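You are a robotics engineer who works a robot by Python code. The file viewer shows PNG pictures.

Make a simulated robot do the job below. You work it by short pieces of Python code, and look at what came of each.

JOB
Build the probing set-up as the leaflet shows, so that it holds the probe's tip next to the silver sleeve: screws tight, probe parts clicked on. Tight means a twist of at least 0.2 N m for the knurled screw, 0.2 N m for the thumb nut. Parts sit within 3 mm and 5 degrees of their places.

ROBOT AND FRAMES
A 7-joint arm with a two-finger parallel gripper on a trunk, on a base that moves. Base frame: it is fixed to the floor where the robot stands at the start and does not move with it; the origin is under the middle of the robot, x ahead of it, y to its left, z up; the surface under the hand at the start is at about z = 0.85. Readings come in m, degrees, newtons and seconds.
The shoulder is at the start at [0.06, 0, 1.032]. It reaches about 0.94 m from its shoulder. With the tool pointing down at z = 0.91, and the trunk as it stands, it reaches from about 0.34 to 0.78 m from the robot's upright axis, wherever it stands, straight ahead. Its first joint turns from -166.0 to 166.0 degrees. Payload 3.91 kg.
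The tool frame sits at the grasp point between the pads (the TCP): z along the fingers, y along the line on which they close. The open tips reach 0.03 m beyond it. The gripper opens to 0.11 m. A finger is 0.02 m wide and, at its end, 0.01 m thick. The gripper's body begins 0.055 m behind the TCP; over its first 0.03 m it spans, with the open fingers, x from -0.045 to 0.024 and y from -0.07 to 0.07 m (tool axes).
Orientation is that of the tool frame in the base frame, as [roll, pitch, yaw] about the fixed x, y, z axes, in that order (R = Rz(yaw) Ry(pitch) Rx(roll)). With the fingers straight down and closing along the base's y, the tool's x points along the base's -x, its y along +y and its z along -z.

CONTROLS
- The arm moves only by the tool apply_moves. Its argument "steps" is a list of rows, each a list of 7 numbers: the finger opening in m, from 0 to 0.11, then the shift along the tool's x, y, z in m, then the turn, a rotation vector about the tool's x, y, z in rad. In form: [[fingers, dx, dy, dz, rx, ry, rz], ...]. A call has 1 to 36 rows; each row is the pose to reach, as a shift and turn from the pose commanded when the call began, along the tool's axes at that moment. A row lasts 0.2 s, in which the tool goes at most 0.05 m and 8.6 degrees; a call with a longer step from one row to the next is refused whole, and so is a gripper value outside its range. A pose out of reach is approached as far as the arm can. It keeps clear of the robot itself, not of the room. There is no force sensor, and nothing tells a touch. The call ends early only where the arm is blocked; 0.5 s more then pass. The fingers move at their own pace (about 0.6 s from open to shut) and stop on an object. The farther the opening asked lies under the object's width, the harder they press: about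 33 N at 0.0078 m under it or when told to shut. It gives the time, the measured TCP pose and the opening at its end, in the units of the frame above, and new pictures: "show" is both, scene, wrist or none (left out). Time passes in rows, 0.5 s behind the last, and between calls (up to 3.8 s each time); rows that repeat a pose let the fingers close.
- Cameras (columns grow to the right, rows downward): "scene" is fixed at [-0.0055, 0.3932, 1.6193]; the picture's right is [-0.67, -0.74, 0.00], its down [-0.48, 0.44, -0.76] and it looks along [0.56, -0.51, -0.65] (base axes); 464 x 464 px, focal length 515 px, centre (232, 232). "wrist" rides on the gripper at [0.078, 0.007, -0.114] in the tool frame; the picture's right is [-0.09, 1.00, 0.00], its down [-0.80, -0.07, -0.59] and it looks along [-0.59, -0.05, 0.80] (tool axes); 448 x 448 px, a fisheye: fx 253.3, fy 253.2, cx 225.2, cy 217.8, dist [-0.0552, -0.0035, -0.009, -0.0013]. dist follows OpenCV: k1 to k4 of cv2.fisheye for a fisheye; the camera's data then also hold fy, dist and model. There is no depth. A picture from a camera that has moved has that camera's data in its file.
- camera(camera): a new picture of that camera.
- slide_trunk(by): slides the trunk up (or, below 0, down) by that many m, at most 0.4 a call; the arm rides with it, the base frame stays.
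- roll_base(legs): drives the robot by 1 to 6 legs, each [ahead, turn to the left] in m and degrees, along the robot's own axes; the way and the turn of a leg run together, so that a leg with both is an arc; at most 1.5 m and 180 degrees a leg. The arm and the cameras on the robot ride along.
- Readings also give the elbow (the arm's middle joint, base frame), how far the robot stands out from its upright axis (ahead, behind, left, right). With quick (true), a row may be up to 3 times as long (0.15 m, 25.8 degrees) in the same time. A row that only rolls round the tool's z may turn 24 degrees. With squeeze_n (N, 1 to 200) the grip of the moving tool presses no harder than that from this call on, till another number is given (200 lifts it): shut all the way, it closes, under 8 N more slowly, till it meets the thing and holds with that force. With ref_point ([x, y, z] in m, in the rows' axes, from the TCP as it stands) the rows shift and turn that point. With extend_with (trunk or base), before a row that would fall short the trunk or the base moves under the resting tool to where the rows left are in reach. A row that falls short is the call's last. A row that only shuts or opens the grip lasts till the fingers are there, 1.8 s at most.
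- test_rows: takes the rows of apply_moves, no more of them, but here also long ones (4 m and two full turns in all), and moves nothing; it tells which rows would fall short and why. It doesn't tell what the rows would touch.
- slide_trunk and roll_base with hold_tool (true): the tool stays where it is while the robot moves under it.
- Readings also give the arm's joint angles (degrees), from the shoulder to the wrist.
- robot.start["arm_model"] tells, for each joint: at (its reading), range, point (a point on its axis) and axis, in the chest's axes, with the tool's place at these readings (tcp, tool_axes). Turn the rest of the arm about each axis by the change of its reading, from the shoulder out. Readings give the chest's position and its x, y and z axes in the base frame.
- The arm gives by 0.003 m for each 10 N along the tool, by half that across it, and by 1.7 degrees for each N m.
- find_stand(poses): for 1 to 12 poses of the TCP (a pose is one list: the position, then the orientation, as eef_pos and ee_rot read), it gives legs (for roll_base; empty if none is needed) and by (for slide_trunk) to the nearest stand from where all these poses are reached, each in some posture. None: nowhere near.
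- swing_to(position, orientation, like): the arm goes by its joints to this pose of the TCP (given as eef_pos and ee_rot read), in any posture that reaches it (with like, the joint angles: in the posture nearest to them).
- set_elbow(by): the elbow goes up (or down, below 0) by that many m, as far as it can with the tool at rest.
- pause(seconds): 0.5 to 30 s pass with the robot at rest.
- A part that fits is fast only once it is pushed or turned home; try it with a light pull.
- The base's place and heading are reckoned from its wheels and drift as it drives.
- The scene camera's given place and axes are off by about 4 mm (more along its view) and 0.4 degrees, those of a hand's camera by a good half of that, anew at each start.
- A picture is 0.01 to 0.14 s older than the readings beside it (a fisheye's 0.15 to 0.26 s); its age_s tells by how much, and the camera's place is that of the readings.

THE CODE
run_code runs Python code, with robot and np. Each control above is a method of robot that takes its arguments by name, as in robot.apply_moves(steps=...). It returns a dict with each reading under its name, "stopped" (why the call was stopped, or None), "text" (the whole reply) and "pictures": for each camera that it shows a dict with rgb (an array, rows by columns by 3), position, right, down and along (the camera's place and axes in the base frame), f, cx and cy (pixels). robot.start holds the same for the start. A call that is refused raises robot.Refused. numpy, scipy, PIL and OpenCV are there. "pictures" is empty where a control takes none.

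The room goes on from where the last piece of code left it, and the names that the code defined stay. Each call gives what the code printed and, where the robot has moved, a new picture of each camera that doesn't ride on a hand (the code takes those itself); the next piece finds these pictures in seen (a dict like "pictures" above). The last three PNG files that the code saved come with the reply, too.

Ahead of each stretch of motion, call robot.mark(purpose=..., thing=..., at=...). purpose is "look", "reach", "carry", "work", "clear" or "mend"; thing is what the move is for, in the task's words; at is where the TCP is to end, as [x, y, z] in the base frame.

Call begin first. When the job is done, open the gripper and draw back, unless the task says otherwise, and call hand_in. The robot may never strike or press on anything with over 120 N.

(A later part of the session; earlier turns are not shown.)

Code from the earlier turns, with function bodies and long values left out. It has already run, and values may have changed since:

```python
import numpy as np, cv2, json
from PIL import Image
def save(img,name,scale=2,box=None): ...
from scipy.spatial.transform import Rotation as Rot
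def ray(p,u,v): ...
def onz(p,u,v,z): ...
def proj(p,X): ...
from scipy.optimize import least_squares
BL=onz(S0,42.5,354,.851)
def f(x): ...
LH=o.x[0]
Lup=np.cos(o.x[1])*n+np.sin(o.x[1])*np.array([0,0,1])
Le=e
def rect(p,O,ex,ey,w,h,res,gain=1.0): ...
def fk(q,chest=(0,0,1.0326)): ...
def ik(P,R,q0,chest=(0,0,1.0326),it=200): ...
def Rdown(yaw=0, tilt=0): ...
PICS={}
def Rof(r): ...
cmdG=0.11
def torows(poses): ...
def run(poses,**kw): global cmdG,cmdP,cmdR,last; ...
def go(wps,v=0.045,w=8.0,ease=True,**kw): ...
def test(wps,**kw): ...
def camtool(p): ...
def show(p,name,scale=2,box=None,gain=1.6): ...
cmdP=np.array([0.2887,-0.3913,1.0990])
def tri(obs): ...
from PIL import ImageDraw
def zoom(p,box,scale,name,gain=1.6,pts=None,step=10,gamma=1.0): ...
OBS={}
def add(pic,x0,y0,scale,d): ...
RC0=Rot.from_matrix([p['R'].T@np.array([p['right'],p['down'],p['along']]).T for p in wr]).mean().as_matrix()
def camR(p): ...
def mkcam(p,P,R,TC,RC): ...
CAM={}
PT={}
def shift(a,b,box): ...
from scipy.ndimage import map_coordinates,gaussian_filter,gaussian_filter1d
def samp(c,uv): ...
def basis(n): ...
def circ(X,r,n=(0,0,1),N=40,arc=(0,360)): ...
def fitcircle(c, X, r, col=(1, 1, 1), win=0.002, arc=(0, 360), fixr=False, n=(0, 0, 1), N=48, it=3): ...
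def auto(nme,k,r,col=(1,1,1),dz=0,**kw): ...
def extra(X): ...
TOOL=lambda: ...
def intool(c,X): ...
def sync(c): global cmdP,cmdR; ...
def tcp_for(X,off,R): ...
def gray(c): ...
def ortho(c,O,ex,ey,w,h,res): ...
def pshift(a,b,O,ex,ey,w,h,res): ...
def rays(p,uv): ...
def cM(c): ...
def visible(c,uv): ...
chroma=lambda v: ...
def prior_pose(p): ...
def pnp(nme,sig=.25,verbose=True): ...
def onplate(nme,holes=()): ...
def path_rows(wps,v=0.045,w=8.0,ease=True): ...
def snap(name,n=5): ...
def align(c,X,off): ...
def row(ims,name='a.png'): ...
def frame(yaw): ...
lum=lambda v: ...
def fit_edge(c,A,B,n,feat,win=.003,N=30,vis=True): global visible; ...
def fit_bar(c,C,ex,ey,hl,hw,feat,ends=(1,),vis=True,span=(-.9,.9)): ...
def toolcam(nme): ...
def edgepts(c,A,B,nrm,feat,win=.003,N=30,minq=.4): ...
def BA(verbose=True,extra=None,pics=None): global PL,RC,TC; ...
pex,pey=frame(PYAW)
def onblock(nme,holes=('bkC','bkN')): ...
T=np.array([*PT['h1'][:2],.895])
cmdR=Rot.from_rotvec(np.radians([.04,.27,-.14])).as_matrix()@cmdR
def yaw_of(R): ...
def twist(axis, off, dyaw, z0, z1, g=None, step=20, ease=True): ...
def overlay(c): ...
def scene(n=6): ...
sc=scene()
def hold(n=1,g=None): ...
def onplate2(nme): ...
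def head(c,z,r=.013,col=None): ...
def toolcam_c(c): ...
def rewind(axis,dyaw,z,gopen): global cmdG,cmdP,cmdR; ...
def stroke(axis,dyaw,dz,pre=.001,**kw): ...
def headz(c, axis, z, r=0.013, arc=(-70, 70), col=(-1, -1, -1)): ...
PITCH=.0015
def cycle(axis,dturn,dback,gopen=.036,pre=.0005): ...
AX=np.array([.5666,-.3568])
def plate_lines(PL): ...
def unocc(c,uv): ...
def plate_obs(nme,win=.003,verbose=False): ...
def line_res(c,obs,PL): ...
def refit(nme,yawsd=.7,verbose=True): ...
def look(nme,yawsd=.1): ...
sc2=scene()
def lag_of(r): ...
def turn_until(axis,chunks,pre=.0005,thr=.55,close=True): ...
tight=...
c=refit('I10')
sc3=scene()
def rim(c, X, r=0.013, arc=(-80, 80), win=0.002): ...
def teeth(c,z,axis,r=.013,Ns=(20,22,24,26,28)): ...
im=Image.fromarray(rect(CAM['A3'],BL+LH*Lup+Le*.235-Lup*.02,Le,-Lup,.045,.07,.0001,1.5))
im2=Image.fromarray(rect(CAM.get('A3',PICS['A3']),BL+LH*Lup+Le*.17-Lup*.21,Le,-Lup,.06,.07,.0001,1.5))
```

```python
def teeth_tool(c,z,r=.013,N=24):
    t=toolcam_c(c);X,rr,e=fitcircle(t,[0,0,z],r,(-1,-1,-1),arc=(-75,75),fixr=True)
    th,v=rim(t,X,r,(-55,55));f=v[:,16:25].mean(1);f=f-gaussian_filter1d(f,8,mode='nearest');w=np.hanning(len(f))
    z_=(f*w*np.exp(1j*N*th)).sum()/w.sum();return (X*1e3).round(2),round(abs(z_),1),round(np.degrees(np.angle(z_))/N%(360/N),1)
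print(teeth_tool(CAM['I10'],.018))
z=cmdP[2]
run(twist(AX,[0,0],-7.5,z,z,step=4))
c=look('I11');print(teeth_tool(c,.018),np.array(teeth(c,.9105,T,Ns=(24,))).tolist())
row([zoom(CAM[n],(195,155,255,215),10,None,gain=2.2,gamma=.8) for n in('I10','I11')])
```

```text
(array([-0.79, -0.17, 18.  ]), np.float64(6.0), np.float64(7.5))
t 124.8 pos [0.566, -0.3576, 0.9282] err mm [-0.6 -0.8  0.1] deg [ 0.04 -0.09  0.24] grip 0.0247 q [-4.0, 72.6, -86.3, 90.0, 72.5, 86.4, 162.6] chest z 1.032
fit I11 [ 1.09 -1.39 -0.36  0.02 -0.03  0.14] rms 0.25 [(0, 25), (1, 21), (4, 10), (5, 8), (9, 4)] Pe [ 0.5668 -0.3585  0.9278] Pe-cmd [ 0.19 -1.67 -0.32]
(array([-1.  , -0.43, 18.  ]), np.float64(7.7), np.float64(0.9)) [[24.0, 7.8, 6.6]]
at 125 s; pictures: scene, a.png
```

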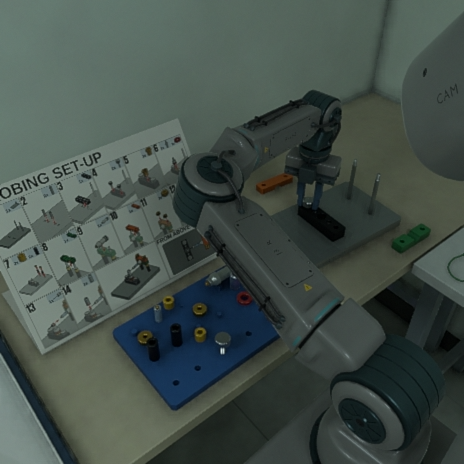

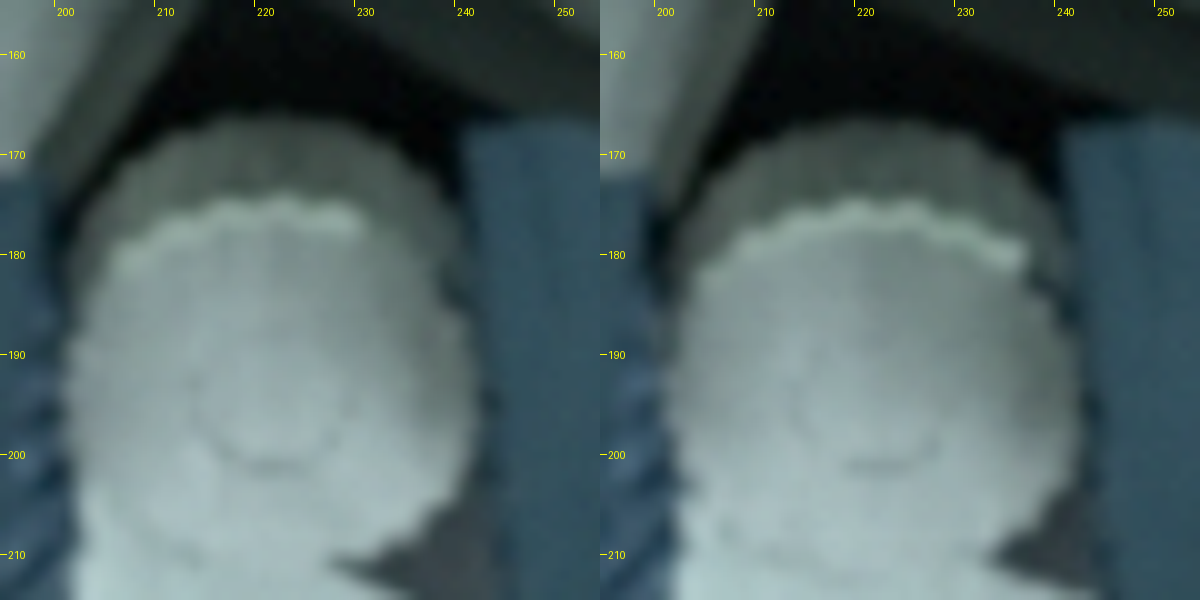

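```python
ims=[]
for nme,k in(('B3','screwA'),('D2','screwA'),('H2','screwB'),('W1','screwA')):
    c=CAM[nme];X=PT[k]-[0,0,.016];d=X-c['position'];d/=np.linalg.norm(d);a=np.cross(d,[0,0,1]);a/=np.linalg.norm(a);b=np.cross(d,a)
    print(nme,np.degrees(np.arccos(-d[2])).round(0))
    ims.append(Image.fromarray((np.clip(ortho(c,X,a,b,.04,.06,.0001)*2/255,0,1)**.7*255).astype(np.uint8)))
row(ims)
p=PICS['A3']
row([Image.fromarray(rect(p,BL+LH*Lup+Le*.243-Lup*.022,Le,-Lup,.035,.03,.00005,1.6)),Image.fromarray(rect(p,BL+LH*Lup+Le*.222-Lup*.052,Le,-Lup,.035,.04,.00005,1.6))],'b.png')
```

```text
B3 55.0
D2 48.0
H2 43.0
W1 51.0
at 125 s; pictures: a.png, b.png
```

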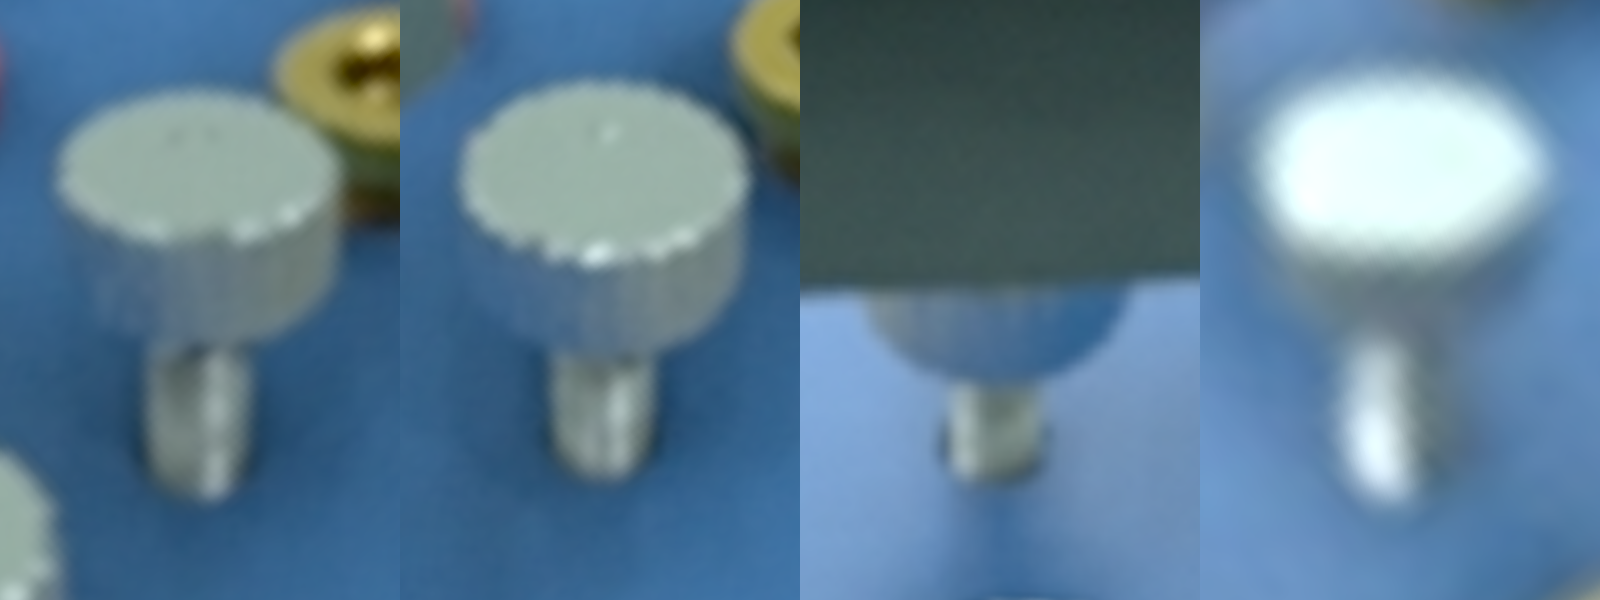

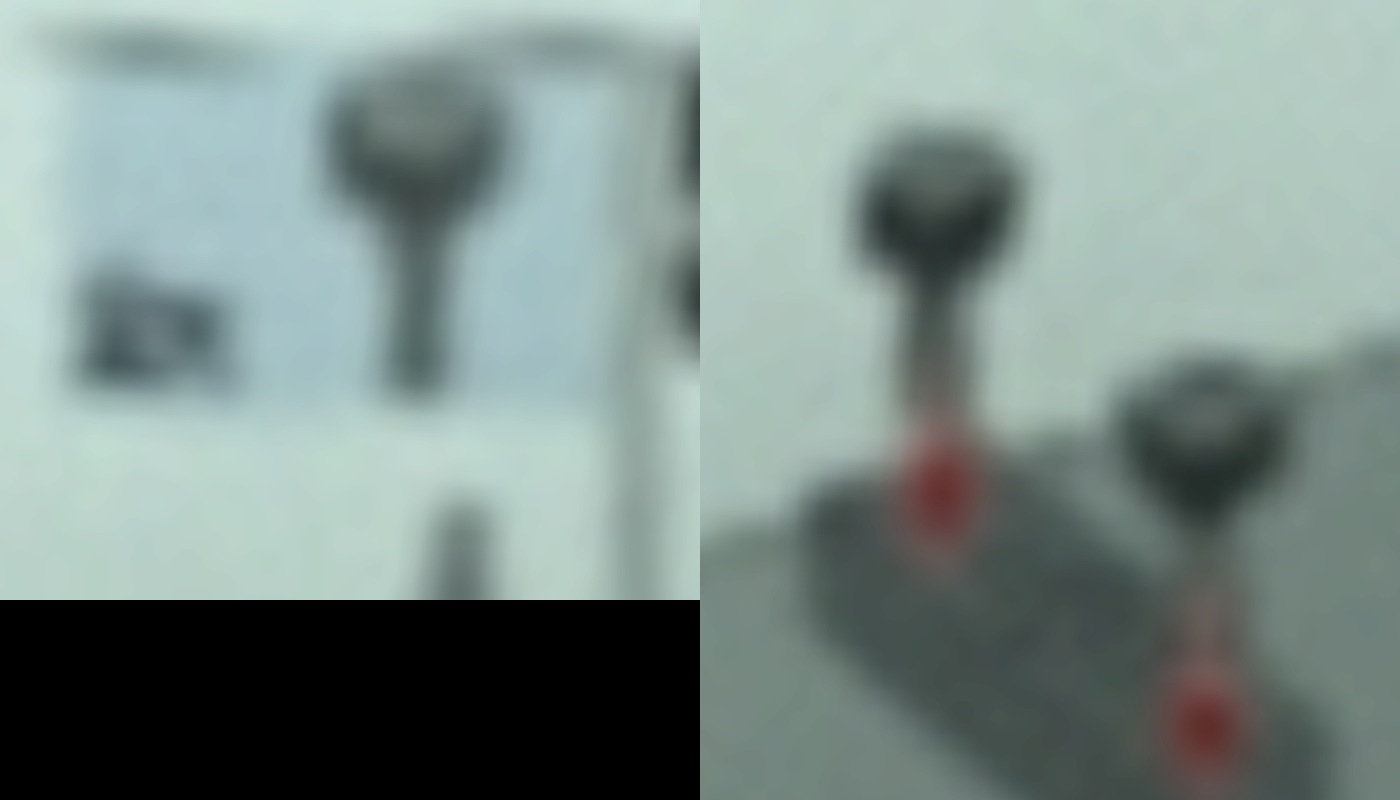

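```python
run(rewind(AX,65,.9310,.034),squeeze_n=200)
c=look('I12',.7);print(teeth_tool(c,.021),np.array(teeth(c,.9103,T,Ns=(24,))).tolist(),headz(c,T,.910))
z=cmdP[2]
for i,dy in enumerate((22.5,22.5)):
    r=run((hold(1,0.0) if i==0 else [])+[(p,R,0.0) for p,R,g in twist(AX,[0,0],-dy,z,z,step=8)])
    c=look('I13'+'ab'[i],.3);print(teeth_tool(c,.021),np.array(teeth(c,.9103,T,Ns=(24,))).tolist(),headz(c,T,.910),'lag',np.degrees(Rot.from_matrix(c['Re']@cmdR.T).as_rotvec()).round(2))
```

```text
t 126.7 pos [0.5665, -0.3569, 0.9309] err mm [-0.1 -0.1 -0.1] deg [-0.2   0.11 -0.16] grip 0.0336 q [-3.3, 66.2, -79.6, 90.0, 65.8, 80.5, 100.4] chest z 1.0313
fit I12 [ 0.33 -0.22 -1.06  0.01  0.01  0.5 ] rms 0.24 [(2, 30), (3, 21), (4, 9)] Pe [ 0.5662 -0.3569  0.9306] Pe-cmd [-0.38 -0.12 -0.42]
(array([-1.91,  0.34, 21.  ]), np.float64(9.1), np.float64(5.1)) [[24.0, 8.9, 7.5]] (np.float64(0.9138), 0.22)
t 128.4 pos [0.5675, -0.3579, 0.9303] err mm [ 0.9 -1.1 -0.7] deg [-0.04 -0.09  0.04] grip 0.0244 q [-3.6, 68.7, -82.4, 89.9, 68.6, 82.9, 121.5] chest z 1.0313
fit I13a [ 0.85 -0.56 -0.57 -0.06 -0.01  0.8 ] rms 0.31 [(0, 38), (2, 17), (3, 28), (4, 14), (5, 5), (6, 4)] Pe [ 0.5676 -0.3585  0.9301] Pe-cmd [ 0.95 -1.7  -0.88]
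(array([-2.7 , -0.48, 21.  ]), np.float64(13.5), np.float64(13.7)) [[24.0, 13.2, 6.8]] (np.float64(0.9117), 0.17) lag [-0.08 -0.09  0.9 ]
t 129.6 pos [0.5673, -0.3579, 0.9303] err mm [ 0.7 -1.1 -0.7] deg [0.07 0.07 0.24] grip 0.0244 q [-3.8, 70.7, -84.4, 89.8, 70.6, 84.9, 143.2] chest z 1.0329
fit I13b [ 0.09 -1.23 -0.21 -0.02 -0.01  0.72] rms 0.77 [(0, 38), (1, 14), (2, 5), (3, 25), (4, 14), (5, 8)] Pe [ 0.567  -0.3588  0.9305] Pe-cmd [ 0.36 -2.02 -0.48]
(array([-1.65, -0.17, 21.  ]), np.float64(8.2), np.float64(5.6)) [[24.0, 8.3, 7.3]] (np.float64(0.9104), 0.27) lag [0.09 0.02 1.  ]
at 130 s; pictures: scene
```

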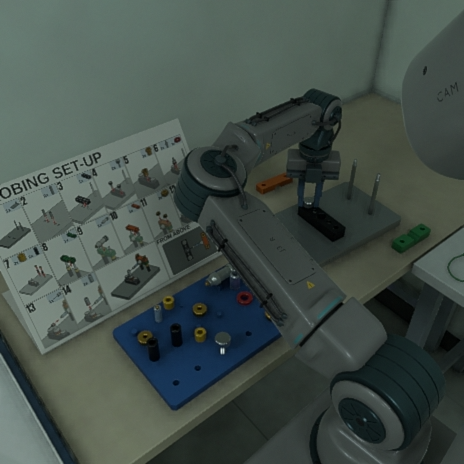

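```python
r=robot.pause(seconds=.5);last=r;print(r['ee_rot'],r['joint angles'],lag_of(r))
ca=look('I14',.5)
robot.mark(purpose='clear',thing='first knurled screw',at=[.5666,-.3568,.98])
run(hold(1,.042))
cb=look('I15',.5)
for c in(ca,cb): print(np.degrees(Rot.from_matrix(c['Re']@cmdR.T).as_rotvec()).round(2),np.degrees(Rot.from_matrix(camR(PICS['I14' if c is ca else 'I15'])@RC0.T@cmdR.T).as_rotvec()).round(2))
show(cb,'a.png')
for box in((330,60,440,200),(60,20,200,120),(0,150,60,260),(380,230,448,330)):
    try: print(box,shift(ca['rgb'],cb['rgb'],box))
    except Exception as e: print('fail')
```

```text
[-180.0, 0.0, -47.5] [-3.8, 70.7, -84.4, 89.8, 70.6, 84.9, 143.3] 0.14007180661422797
fit I14 [ 0.23 -1.01 -0.35 -0.01 -0.01 -0.08] rms 0.25 [(0, 37), (1, 14), (2, 5), (3, 27), (4, 14), (5, 7)] Pe [ 0.5671 -0.3586  0.9304] Pe-cmd [ 0.48 -1.83 -0.6 ]
t 130.6 pos [0.5679, -0.3558, 0.9301] err mm [ 1.3  1.  -0.9] deg [0.07 0.07 0.24] grip 0.0422 q [-3.9, 70.7, -84.4, 89.8, 70.6, 84.9, 143.4] chest z 1.0329
fit I15 [ 0.57 -0.97 -0.52 -0.01 -0.01 -0.04] rms 0.31 [(0, 37), (1, 15), (2, 3), (3, 23), (4, 14), (5, 7), (6, 4)] Pe [ 0.5684 -0.3571  0.9299] Pe-cmd [ 1.77 -0.32 -1.09]
[ 0.08 -0.01  0.1 ] [ 0.14 -0.02  0.21]
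[0.08 0.06 0.18] [0.06 0.14 0.24]
(330, 60, 440, 200) (array([1.0560253 , 0.17672043], dtype=float32), 0.9923816536343274)
(60, 20, 200, 120) (array([ 1.7924061, -0.6340565], dtype=float32), 0.9861424674768358)
(0, 150, 60, 260) (array([ 0.48940563, -0.22858638], dtype=float32), 0.9013006664760325)
(380, 230, 448, 330) (array([ 0.18696985, -0.00755949], dtype=float32), 0.9946611903286929)
at 131 s; pictures: scene, a.png
```

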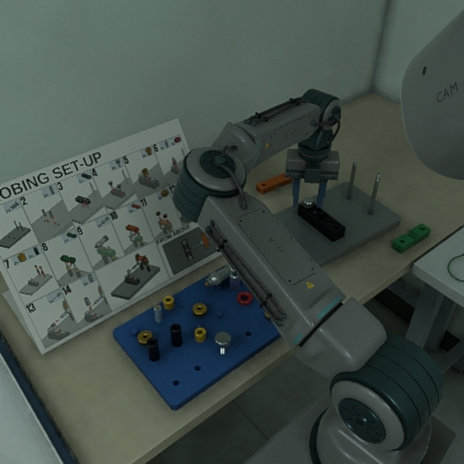

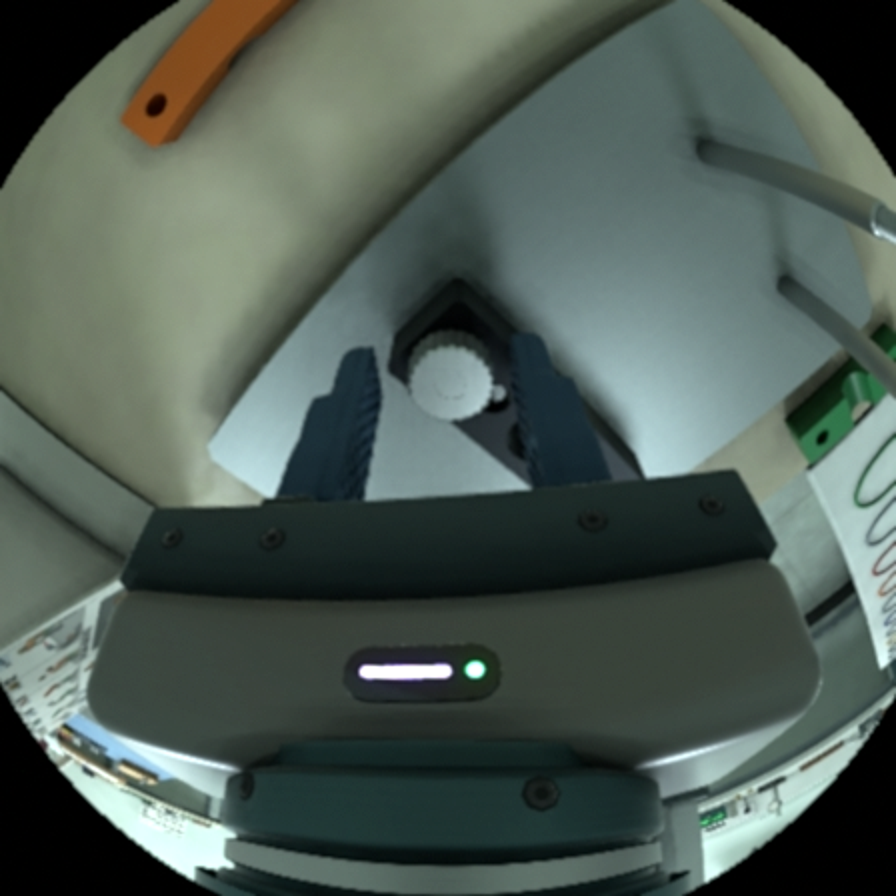

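```python
def ypath(pts,yaw1,g=None,v=.045,w=22,lift_first=0):
    # smooth path through pts with the tool upright, the yaw going (unwrapped) to yaw1 along the way
    y0=yaw_of(cmdR);y0+=360*round((YU-y0)/360)
    P=np.array([cmdP]+[np.array(p,float) for p in pts]);s=np.r_[0,np.cumsum(np.linalg.norm(np.diff(P,axis=0),axis=1))]
    m=max(s[-1]/v,abs(yaw1-y0)/w/(1-lift_first));wt=[.5]+[1.]*max(0,int(np.ceil(m-1.2)))+[.55,.15];ts=np.cumsum(wt)/sum(wt)
    out=[]
    for t in ts:
        p=np.array([np.interp(t*s[-1],s,P[:,k]) for k in range(3)]);u=np.clip((t-lift_first)/(1-lift_first),0,1)
        out.append((p,Rdown(y0+(yaw1-y0)*u),cmdG if g is None else g))
    return out
YU=-227
TB=PT['screwB']
robot.mark(purpose='reach',thing='second knurled screw',at=[TB[0],TB[1],.9205])
ps=ypath([cmdP+[0,0,.04],[.54,-.29,.99],[TB[0]+.012,TB[1]-.03,.98],[TB[0]-.001,TB[1],.945]],95,g=.045,lift_first=.07)
print(len(ps),robot.test_rows(steps=torows(ps))['text'])
run(ps);YU=95
c=snap('J1')
def tray_fix(nme,ks,yawsd=.4):
    c=CAM[nme];spec=dict(screwB=(.0132,(-1,0,0)),bush=(.0152,(-1,0,.5)),ring=(.0075,(1,0,0)),nut1=(.013,(-1,-1,1)),nut2=(.013,(-1,-1,1)),yel1=(.0055,(1,1,0)),yel2=(.0055,(1,1,0)))
    for k in ks: auto(nme,k,*spec[k])
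    p=PICS[nme];P0,R0=prior_pose(p);kk=[k for k in OBS if nme in OBS[k] and k in PT];X=np.array([PT[k] for k in kk]);uv=np.array([OBS[k][nme] for k in kk])
    def mk(d): return mkcam(p,P0+d[:3]*1e-3,Rot.from_rotvec(np.radians(d[3:])).as_matrix()@R0,TC,RC)
    o=least_squares(lambda d:np.r_[d[:3]/.6,d[3:]/[.07,.07,yawsd],((proj(mk(d),X)-uv)/.35).ravel()],np.zeros(6),loss='soft_l1',f_scale=1.5)
    CAM[nme]=c=mk(o.x);print('fit',o.x.round(2),'rms',np.sqrt(np.mean(o.fun[6:]**2)).round(2),'Pe-cmd',((c['Pe']-p['cP'])*1e3).round(2));return c
c=tray_fix('J1',['screwB','bush','ring','nut1']);print(intool(c,TB)*1e3);show(c,'a.png')
```

```text
18 would fall short: row 11, 12, 13, 14, 15, 16, 17, 18 (row 11: joint 6, 7 at its end (1 is at the shoulder); short by 0.011 m and 120.0 degrees; another posture of the arm reaches the last pose; with extend_with the robot looks for a place from which the rows are in reach)
Traceback (most recent call last):
  File "code68", line 17, in <module>
    run(ps);YU=95
    ~~~^^^^
  File "code6", line 25, in run
    r=robot.apply_moves(steps=torows(ch),**kw);last=r
Refused: row 3 steps farther than a row can; nothing moved
at 131 s; pictures: scene
```

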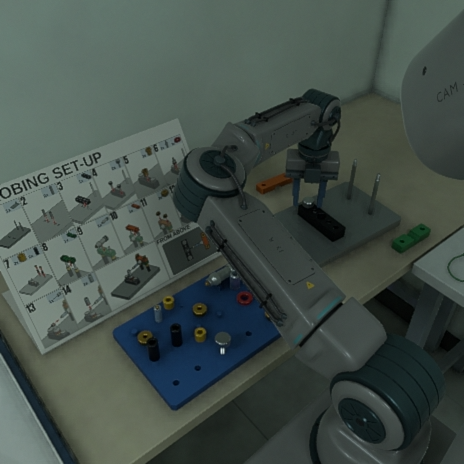

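```python
def torows(poses):
    out=[];prev=np.zeros(3)
    for P,R,g in poses:
        rv=Rot.from_matrix(cmdR.T@R).as_rotvec();a=np.linalg.norm(rv)
        if a>1e-6:
            rv=min([rv*(a+2*np.pi*k)/a for k in(-1,0,1)],key=lambda x:np.linalg.norm(x-prev))
        prev=rv;out.append([float(g),*map(float,cmdR.T@(P-cmdP)),*map(float,rv)])
    return out
ps=ypath([cmdP+[0,0,.04],[.54,-.29,.99],[TB[0]+.012,TB[1]-.03,.98],[TB[0]-.001,TB[1],.945]],95,g=.045,lift_first=.07,w=18)
tr=robot.test_rows(steps=torows(ps))['text'];print(len(ps),tr)
if 'every row' in tr:
    run(ps,quick=True);YU=95
    c=snap('J1')
def tray_fix(nme,ks,yawsd=.4):
    c=CAM[nme];spec=dict(screwB=(.0132,(-1,0,0)),bush=(.0152,(-1,0,.5)),ring=(.0075,(1,0,0)),nut1=(.013,(-1,-1,1)),nut2=(.013,(-1,-1,1)),yel1=(.0055,(1,1,0)),yel2=(.0055,(1,1,0)))
    for k in ks: auto(nme,k,*spec[k])
    p=PICS[nme];P0,R0=prior_pose(p);kk=[k for k in OBS if nme in OBS[k] and k in PT];X=np.array([PT[k] for k in kk]);uv=np.array([OBS[k][nme] for k in kk])
    def mk(d): return mkcam(p,P0+d[:3]*1e-3,Rot.from_rotvec(np.radians(d[3:])).as_matrix()@R0,TC,RC)
    o=least_squares(lambda d:np.r_[d[:3]/.6,d[3:]/[.07,.07,yawsd],((proj(mk(d),X)-uv)/.35).ravel()],np.zeros(6),loss='soft_l1',f_scale=1.5)
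    CAM[nme]=c=mk(o.x);print('fit',o.x.round(2),'rms',np.sqrt(np.mean(o.fun[6:]**2)).round(2),'Pe-cmd',((c['Pe']-p['cP'])*1e3).round(2));return c
if 'J1' in CAM: c=tray_fix('J1',['screwB','bush','ring','nut1']);print(intool(c,TB)*1e3);show(c,'a.png')
```

```text
22 every row is in reach
t 135.5 pos [0.4128, 0.0363, 0.9438] err mm [-0.  -0.  -1.2] deg [ 0.03 -0.4  -0.1 ] grip 0.0453 q [-105.0, -9.8, -93.5, 143.2, -16.4, 37.0, -70.3] chest z 1.0314
J1 screwB [0.4 0.3 0. ] d 25.76 e 0.19
J1 bush [0.3 0.2 0. ] d 30.35 e 0.11
J1 ring [0.5 0.1 0. ] d 16.46 e 0.16
J1 nut1 [0.6 0.2 0. ] d 26.49 e 0.16
fit [-0.37 -0.17 -0.19 -0.    0.01  0.01] rms 0.22 Pe-cmd [-0.95 -0.54 -1.4 ]
[-0.34926685 -1.752358   43.17723348]
at 135 s; pictures: scene, a.png
```

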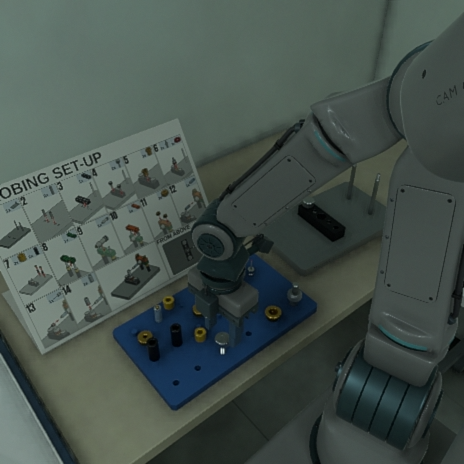

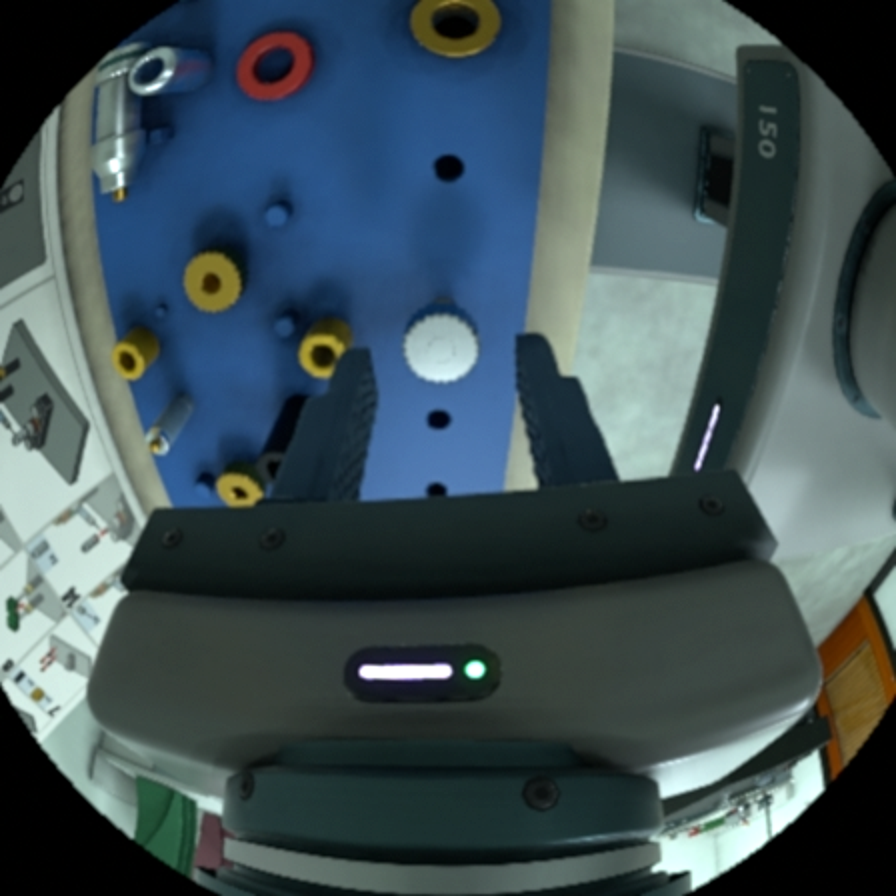

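```python
c=CAM['J1']
Pg=align(c,TB,[0.0005,-.0002,.020])
go([(Pg+[0,0,.013],None,.042),(Pg,None,.042,.008)])
run(hold(1,0.0))
c=snap('J2');print(head(c,.02,col=(-1,0,0)))
H=PT['h4'];T2=np.array([H[0],H[1],.895])
robot.mark(purpose='carry',thing='second knurled screw',at=[H[0],H[1],.935])
w=[(cmdP+[0,0,.02],None,None,.012),([.425,.0,1.005],None,None,.035),([H[0]-.008,H[1]+.03,1.0],None,None),([H[0],H[1]+.0005,.98],None,None,.02)]
tr=robot.test_rows(steps=torows(path_rows(w)))['text'];print(tr)
if 'every row' in tr and .022<last['grip_width']<.027:
    go(w);OCC=[(T+[0,0,.009],.018)]
    c=look('K1');show(c,'a.png');zoom(c,(170,110,280,230),8,'b.png',gain=2,gamma=.7,pts=proj(c,circ(T2,.0055)));print(intool(c,T2)*1e3,head(c,.02))
```

```text
t 136.5 pos [0.4146, 0.0381, 0.9213] err mm [ 0.2  0.8 -0.5] deg [ 0.03 -0.4  -0.1 ] grip 0.0423 q [-119.7, -13.9, -107.2, 144.2, -24.4, 33.8, -62.2] chest z 1.0314
t 137.1 pos [0.4146, 0.0382, 0.9214] err mm [ 0.2  0.9 -0.4] deg [ 0.03 -0.4  -0.1 ] grip 0.0243 q [-119.7, -13.9, -107.1, 144.2, -24.4, 33.8, -62.2] chest z 1.0314
(array([ 1.33, -0.57, 20.  ]), np.float64(25.2), 0.16)
every row is in reach
t 140.8 pos [0.4759, -0.3461, 0.9793] err mm [ 0.7 -0.7 -0.7] deg [ 0.03 -0.4  -0.1 ] grip 0.0243 q [-85.9, -43.2, -109.7, 104.1, -44.7, 66.1, -103.4] chest z 1.0323
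fit K1 [ 0.01 -0.59  0.09 -0.01  0.03  0.07] rms 0.4 [(0, 37), (1, 23), (2, 7), (5, 5), (6, 10), (9, 5)] Pe [ 0.4751 -0.3467  0.9798] Pe-cmd [-0.09 -1.27 -0.25]
[-0.77803011  0.27438872 84.75411029] (array([ 2.06, -0.48, 20.  ]), np.float64(24.97), 0.2)
at 141 s; pictures: scene, a.png, b.png
```

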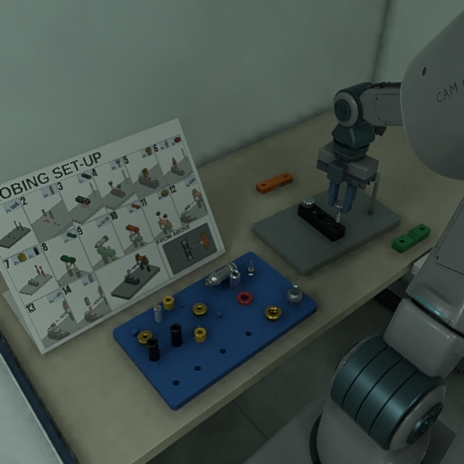

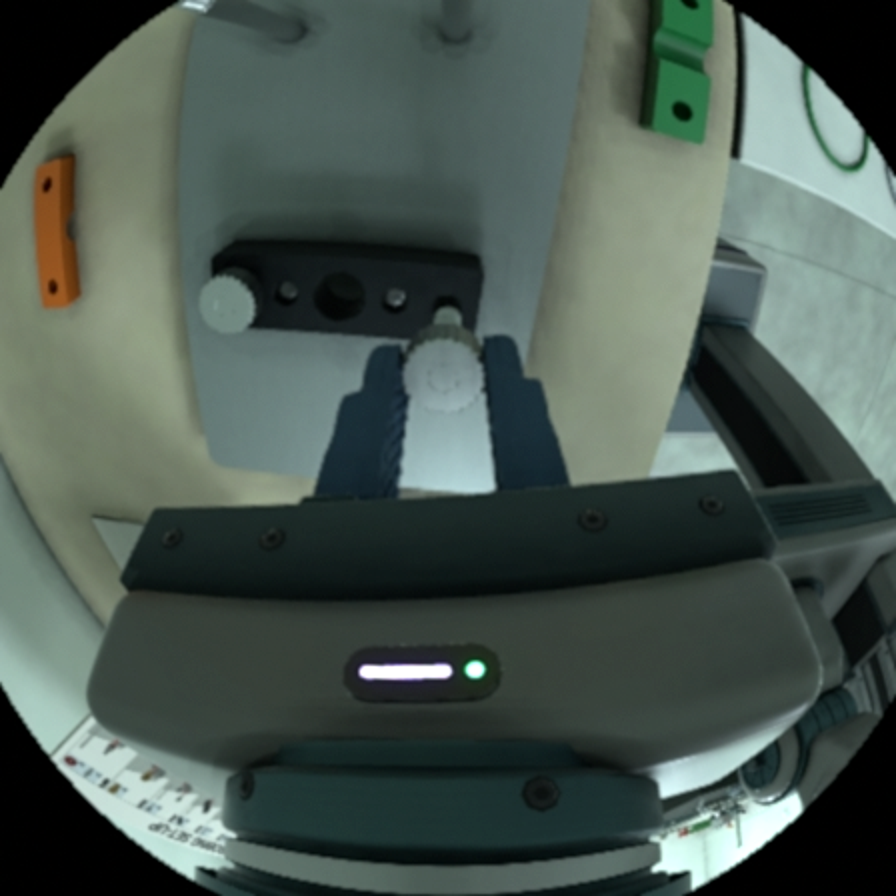

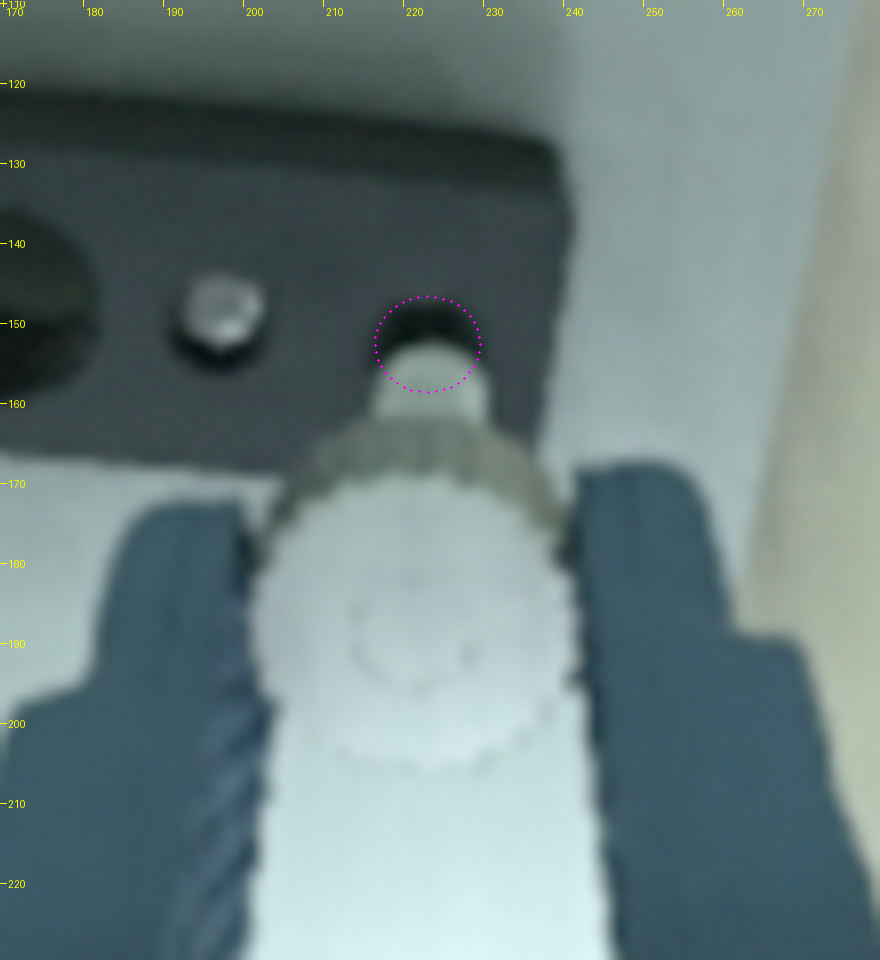

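```python
soff=np.array([.0007,.0009,.0707]);c=CAM['K1']
go([(align(c,T2+[0,0,.002],soff),None,None,.007)])
c=look('K2');print('hole in tool',intool(c,T2)*1e3)
im1=zoom(c,(185,140,260,215),8,None,gain=2,gamma=.7,pts=proj(c,circ(T2,.0055)))
robot.mark(purpose='work',thing='second knurled screw',at=[T2[0],T2[1],.931])
Pa=align(c,T2,soff)
go([(Pa+[0,0,.001],None,None),(Pa-[0,0,.007],None,None,.003)],ease=False)
c=look('K3');h=intool(c,T2)*1e3;print('hole in tool',h)
if h[2]<65.2:
    Pb=align(c,T2,[.0004,0,h[2]/1e3])
    go([([Pb[0],Pb[1],Pa[2]-.030],None,None,.006)])
    c=look('K4');print('hole in tool',intool(c,T2)*1e3,head(c,.0217))
row([im1,zoom(c,(185,140,260,215),8,None,gain=2,gamma=.7,pts=proj(c,circ(T2,.0055)))])
```

```text
t 141.9 pos [0.4761, -0.3442, 0.9659] err mm [ 0.4 -0.3 -2. ] deg [ 0.13 -0.39 -0.1 ] grip 0.0243 q [-86.6, -44.1, -110.6, 105.1, -45.9, 64.7, -102.3] chest z 1.0323
fit K2 [-0.16 -1.35  0.24 -0.02 -0.01 -0.03] rms 0.24 [(0, 35), (1, 22), (2, 6), (6, 9), (9, 4)] Pe [ 0.4755 -0.3456  0.9667] Pe-cmd [-0.24 -1.71 -1.25]
hole in tool [ 0.33646034  0.76716076 71.70043786]
t 142.9 pos [0.4765, -0.345, 0.9582] err mm [ 0.7 -1.5 -1.7] deg [ 0.03 -0.3  -0.1 ] grip 0.0243 q [-86.8, -44.6, -111.2, 105.6, -46.7, 63.9, -101.8] chest z 1.0323
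fit K3 [-0.49  0.28 -1.78  0.01  0.05 -0.02] rms 0.37 [(0, 21), (1, 21), (6, 9), (9, 3)] Pe [ 0.475  -0.3438  0.9567] Pe-cmd [-0.8  -0.25 -3.26]
hole in tool [ 2.18403062  0.28143902 61.68945985]
t 144.2 pos [0.4743, -0.3447, 0.9379] err mm [-1.4  0.6  1. ] deg [ 0.13 -0.29 -0.2 ] grip 0.0242 q [-87.6, -46.4, -112.8, 106.5, -48.6, 62.1, -100.6] chest z 1.0324
fit K4 [-0.05  0.59 -3.15  0.01  0.02  0.06] rms 0.35 [(0, 17), (1, 20), (6, 8)] Pe [ 0.4737 -0.3438  0.9352] Pe-cmd [-2.    1.59 -1.75]
hole in tool [ 2.45676387 -1.09808038 40.19201419] (array([ 0.87, -0.51, 21.7 ]), np.float64(25.44), 0.23)
at 144 s; pictures: scene, a.png
```

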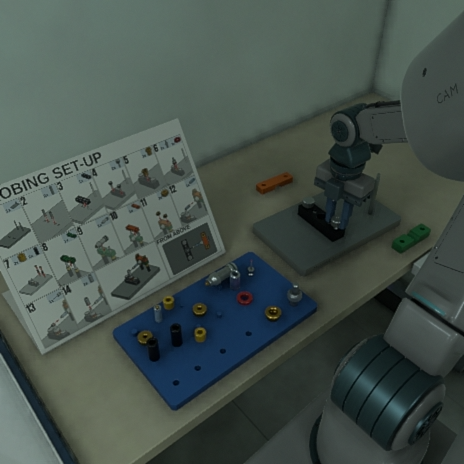

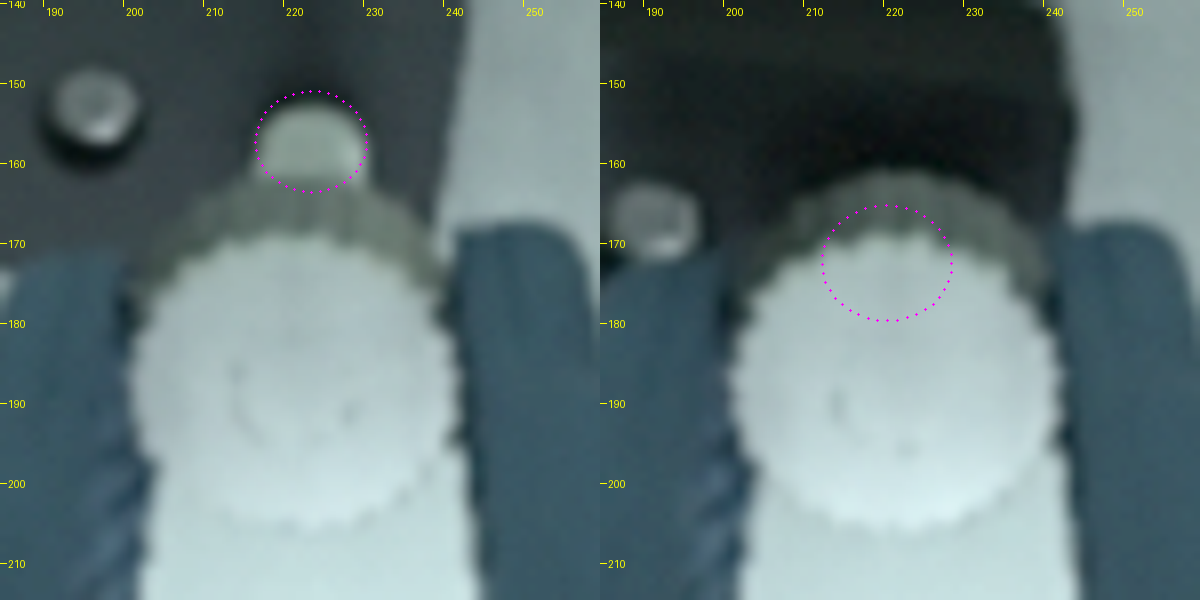

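```python
AX2=np.array([.4754,-.3448])
def ok(ps):
    tr=robot.test_rows(steps=torows(ps))['text']
    if 'every row' not in tr: print(tr)
    return 'every row' in tr
z0=cmdP[2]-.001
for dy in(300,280,260,240):
    ps=twist(AX2,[.0008,-.0004],-dy,z0,z0-.002)
    if ok(ps): break
print(dy);run(ps)
for db in(340,320,300,280):
    ps=rewind(AX2,db,.937,.036)
    if ok(ps): break
print(db);run(ps)
OCC=[(T+[0,0,.009],.018),(T2+[0,0,.012],.018)]
c=look('K5',.7);print(intool(c,T2)*1e3,headz(c,T2,.914),np.array(teeth(c,.914,T2,Ns=(24,))).tolist(),last['elbow'])
show(c,'a.png')
```

```text
would fall short: row 17 (row 17: joint 3, 7 at its end (1 is at the shoulder); short by 0.002 m and 4.0 degrees; another posture of the arm reaches the last pose; with extend_with the robot looks for a place from which the rows are in reach)
280
t 147.7 pos [0.4741, -0.345, 0.9383] err mm [-0.5  0.1  4.4] deg [-0.18  0.22  0.3 ] grip 0.0242 q [-101.5, -33.7, -136.3, 106.5, -29.5, 51.9, 164.0] chest z 1.0319
340
t 151.9 pos [0.475, -0.3448, 0.9363] err mm [-0.4  0.  -0.7] deg [-0.   0.   0.3] grip 0.0362 q [-82.4, -70.0, -89.7, 106.4, -70.7, 84.8, -147.2] chest z 1.0308
fit K5 [ 1.14 -0.94 -0.44  0.04 -0.01 -0.65] rms 0.22 [(0, 16), (1, 19), (2, 29), (3, 21), (5, 12), (6, 13)] Pe [ 0.4761 -0.3462  0.936 ] Pe-cmd [ 0.67 -1.44 -0.97]
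[-0.92998991  0.12711463 41.03036795] (np.float64(0.9159), 0.2) [[24.0, 15.8, 10.8]] [0.1247, -0.3572, 1.1612]
at 152 s; pictures: scene, a.png
```

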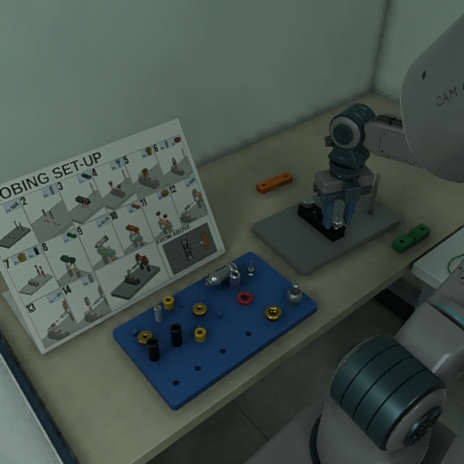

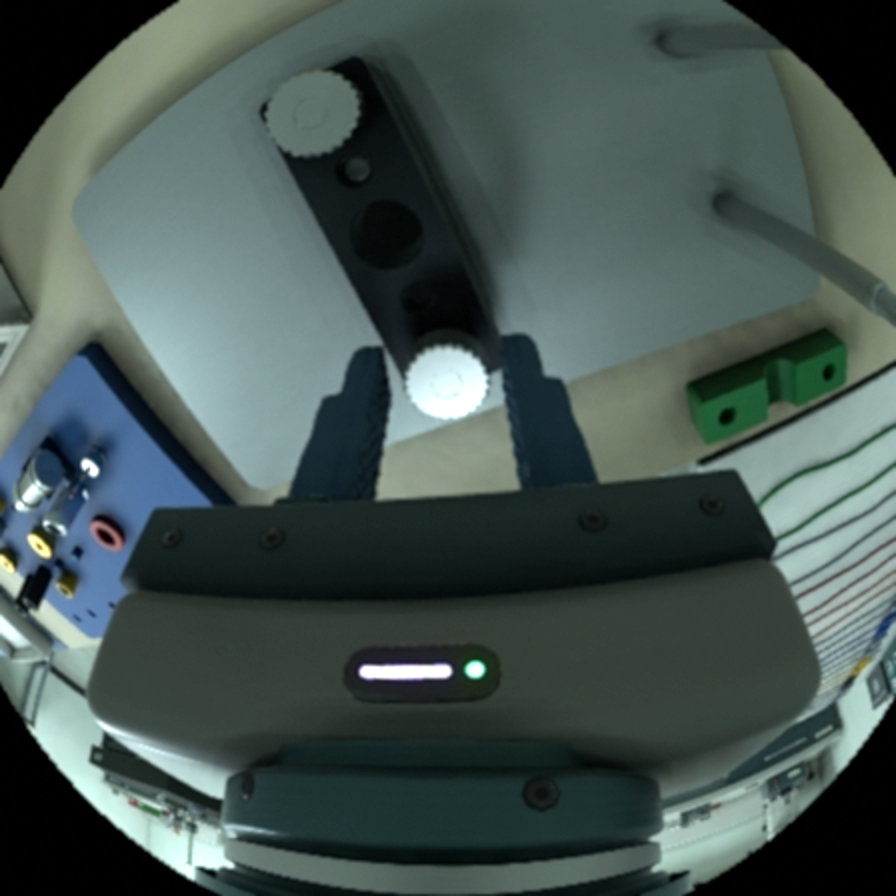

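```python
def cycle2(axis,dturn,dback,nme,Tt,zh,pre=.001,gopen=.036,r=.013,drop=None):
    z=cmdP[2];dz=PITCH*dturn/360
    ps=hold(1,0.0)+[(p,R,0.0) for p,R,g in twist(axis,[0,0],-dturn,z-pre,z-pre-dz,step=22)]
    assert ok(ps);rr=run(ps);assert not rr['stopped']
    ps=rewind(axis,dback,z-(dz if drop is None else drop),gopen);assert ok(ps);rr=run(ps);assert not rr['stopped']
    c=look(nme,.7);hz=headz(c,Tt,zh,r);print('axis in tool',(intool(c,Tt)*1e3).round(1),'head z',hz,'teeth',np.array(teeth(c,hz[0],Tt,r,Ns=(24,))).tolist());return c
AX2=np.array([.4752,-.3447])
c=cycle2(AX2,337.5,337.5,'K6',T2,.9145,pre=.0015)
```

```text
t 156.3 pos [0.4744, -0.3459, 0.935] err mm [-0.8 -1.2  0.9] deg [-0.2   0.01 -0.2 ] grip 0.0241 q [-99.9, -34.9, -133.9, 106.5, -31.6, 52.2, 163.8] chest z 1.0325
t 160.4 pos [0.4748, -0.3455, 0.9354] err mm [-0.4 -0.8 -0.2] deg [ 0.09 -0.04 -0.1 ] grip 0.0363 q [-82.4, -68.6, -91.3, 106.6, -69.6, 82.9, -147.5] chest z 1.0328
fit K6 [ 0.83 -1.33 -0.39  0.01 -0.02 -0.55] rms 0.18 [(0, 17), (1, 19), (2, 27), (3, 21), (5, 12), (6, 13)] Pe [ 0.4759 -0.3463  0.9346] Pe-cmd [ 0.7  -1.56 -1.  ]
axis in tool [-0.8  0.1 39.6] head z (np.float64(0.9148), 0.17) teeth [[24.0, 15.5, 3.3]]
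at 160 s; pictures: scene
```

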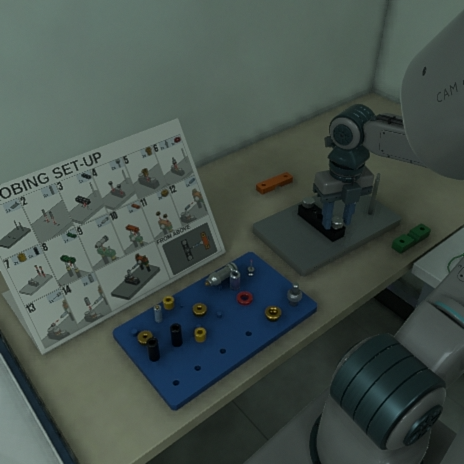

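```python
ph=teeth(CAM['K6'],.9148,T2,Ns=(24,))[0][2];zh=.9148
for i in range(3):
    c=cycle2(AX2,337.5,337.5,'K%d'%(7+i),T2,zh-.0012,pre=.0003)
    z2=headz(c,T2,zh-.0012)[0];p2=teeth(c,z2,T2,Ns=(24,))[0][2];dp=(p2-(ph-337.5)+7.5)%15-7.5
    print('drop',round((zh-z2)*1e3,2),'phase miss',round(dp,1));d=zh-z2;ph,zh=p2,z2
    if abs(dp)>1.2 or d<.0007: break
zoom(c,(185,140,260,215),8,'b.png',gain=1.5,gamma=.8)
```

```text
t 164.8 pos [0.4756, -0.3466, 0.9337] err mm [ 0.4 -1.9 -0.2] deg [ 0.1 -0.  -0.3] grip 0.0246 q [-101.4, -34.3, -136.1, 106.5, -29.9, 51.6, 162.5] chest z 1.033
t 169.3 pos [0.4752, -0.3446, 0.934] err mm [ 0.   0.1 -0.2] deg [ 0.09 -0.04 -0.1 ] grip 0.0363 q [-82.4, -70.5, -89.9, 106.7, -71.2, 84.5, -146.7] chest z 1.0326
fit K7 [ 1.5  -1.1  -1.1   0.05 -0.02 -0.25] rms 0.19 [(0, 17), (1, 19), (2, 29), (3, 20), (5, 12), (6, 12)] Pe [ 0.4765 -0.3463  0.9329] Pe-cmd [ 1.28 -1.56 -1.28]
axis in tool [-1.3  0.4 37.9] head z (np.float64(0.9134), 0.2) teeth [[24.0, 16.6, 10.6]]
drop 1.4 phase miss -0.2
t 173.7 pos [0.4751, -0.3458, 0.9315] err mm [-0.1 -1.1 -1. ] deg [ 0.09 -0.2  -0.3 ] grip 0.0241 q [-101.8, -34.1, -136.9, 106.8, -29.4, 50.8, 162.0] chest z 1.0327
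t 178.2 pos [0.4751, -0.3428, 0.9308] err mm [-0.1  1.9 -2. ] deg [-0.09  0.04 -0.  ] grip 0.0362 q [-82.4, -69.9, -90.3, 106.9, -70.8, 84.0, -146.8] chest z 1.0298
fit K8 [ 1.03 -1.98  0.35  0.02 -0.01 -0.26] rms 0.19 [(0, 17), (1, 18), (2, 29), (3, 20), (5, 12), (6, 12)] Pe [ 0.4761 -0.3454  0.9317] Pe-cmd [ 0.95 -0.69 -1.08]
axis in tool [-0.7  0.9 36.7] head z (np.float64(0.912), 0.16) teeth [[24.0, 15.5, 2.7]]
drop 1.4 phase miss -0.4
t 183.0 pos [0.4751, -0.3454, 0.9297] err mm [-0.1 -0.7 -1.4] deg [-0.12 -0.4  -0.2 ] grip 0.0243 q [-100.5, -34.8, -134.9, 106.9, -31.1, 51.0, 163.3] chest z 1.031
t 187.4 pos [0.4766, -0.3446, 0.9315] err mm [1.4 0.1 0.1] deg [-0.09  0.04 -0.  ] grip 0.0362 q [-82.6, -67.9, -92.3, 106.7, -69.4, 81.8, -147.6] chest z 1.031
fit K9 [-0.47 -0.99 -0.95  0.01  0.   -0.44] rms 0.19 [(0, 17), (1, 18), (2, 29), (3, 20), (5, 13), (6, 12)] Pe [ 0.4764 -0.3461  0.9303] Pe-cmd [ 1.16 -1.37 -1.05]
axis in tool [-1.1  0.3 35.3] head z (np.float64(0.9112), 0.2) teeth [[24.0, 14.4, 5.9]]
drop 0.8 phase miss -4.3
at 187 s; pictures: scene, b.png
```

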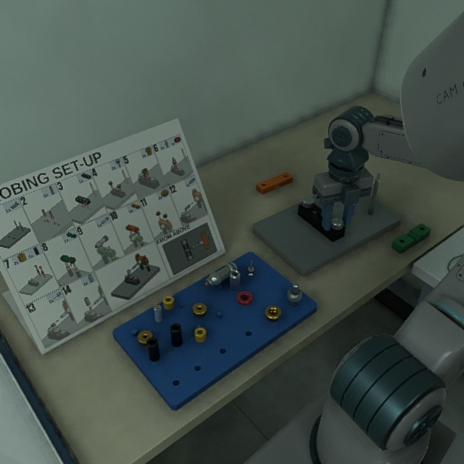

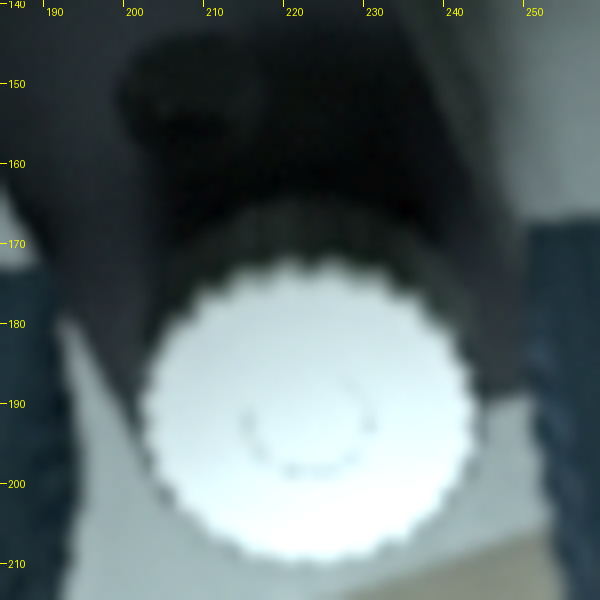

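```python
def sideview(nme,X,w=.045,h=.06,res=.0001,gain=2,zs=(),r=.015):
    c=CAM[nme];X=np.array(X,float);d=X-c['position'];d/=np.linalg.norm(d);a=np.cross(d,[0,0,1]);a/=np.linalg.norm(a);b=np.cross(d,a)
    im=Image.fromarray((np.clip(ortho(c,X,a,b,w,h,res)*gain/255,0,1)**.7*255).astype(np.uint8));dr=ImageDraw.Draw(im)
    dr.text((3,3),'%s %.0f'%(nme,np.degrees(np.arccos(-d[2]))),fill=(255,255,0))
    for z,rr in zs:
        P=circ([X[0],X[1],z],rr,N=36)-c['position'];P=c['position']+P*((X-c['position'])@d/(P@d))[:,None]-X
        for p in P: x,y=(p@a+w/2)/res,(p@b+h/2)/res;dr.ellipse([x-1,y-1,x+1,y+1],fill=(255,0,255))
    return im
B=PT['bush']
row([sideview(n,B-[0,0,.008],zs=((.879,.015),(.871,.015),(.862,.011))) for n in('D2','B3','S0')])
S=PT['stud']
row([sideview(n,S-[0,0,.028],h=.08,zs=((.9164,.006),(.894,.014),(.884,.014),(.862,.008))) for n in('D2','D1','S0')],'b.png')
Rg=PT['ring']
row([sideview(n,Rg-[0,0,.004],zs=((.871,.015),(.862,.015),(.871,.008))) for n in('B2','J1','S0')],'c.png')
```

```text
at 187 s; pictures: a.png, b.png, c.png
```

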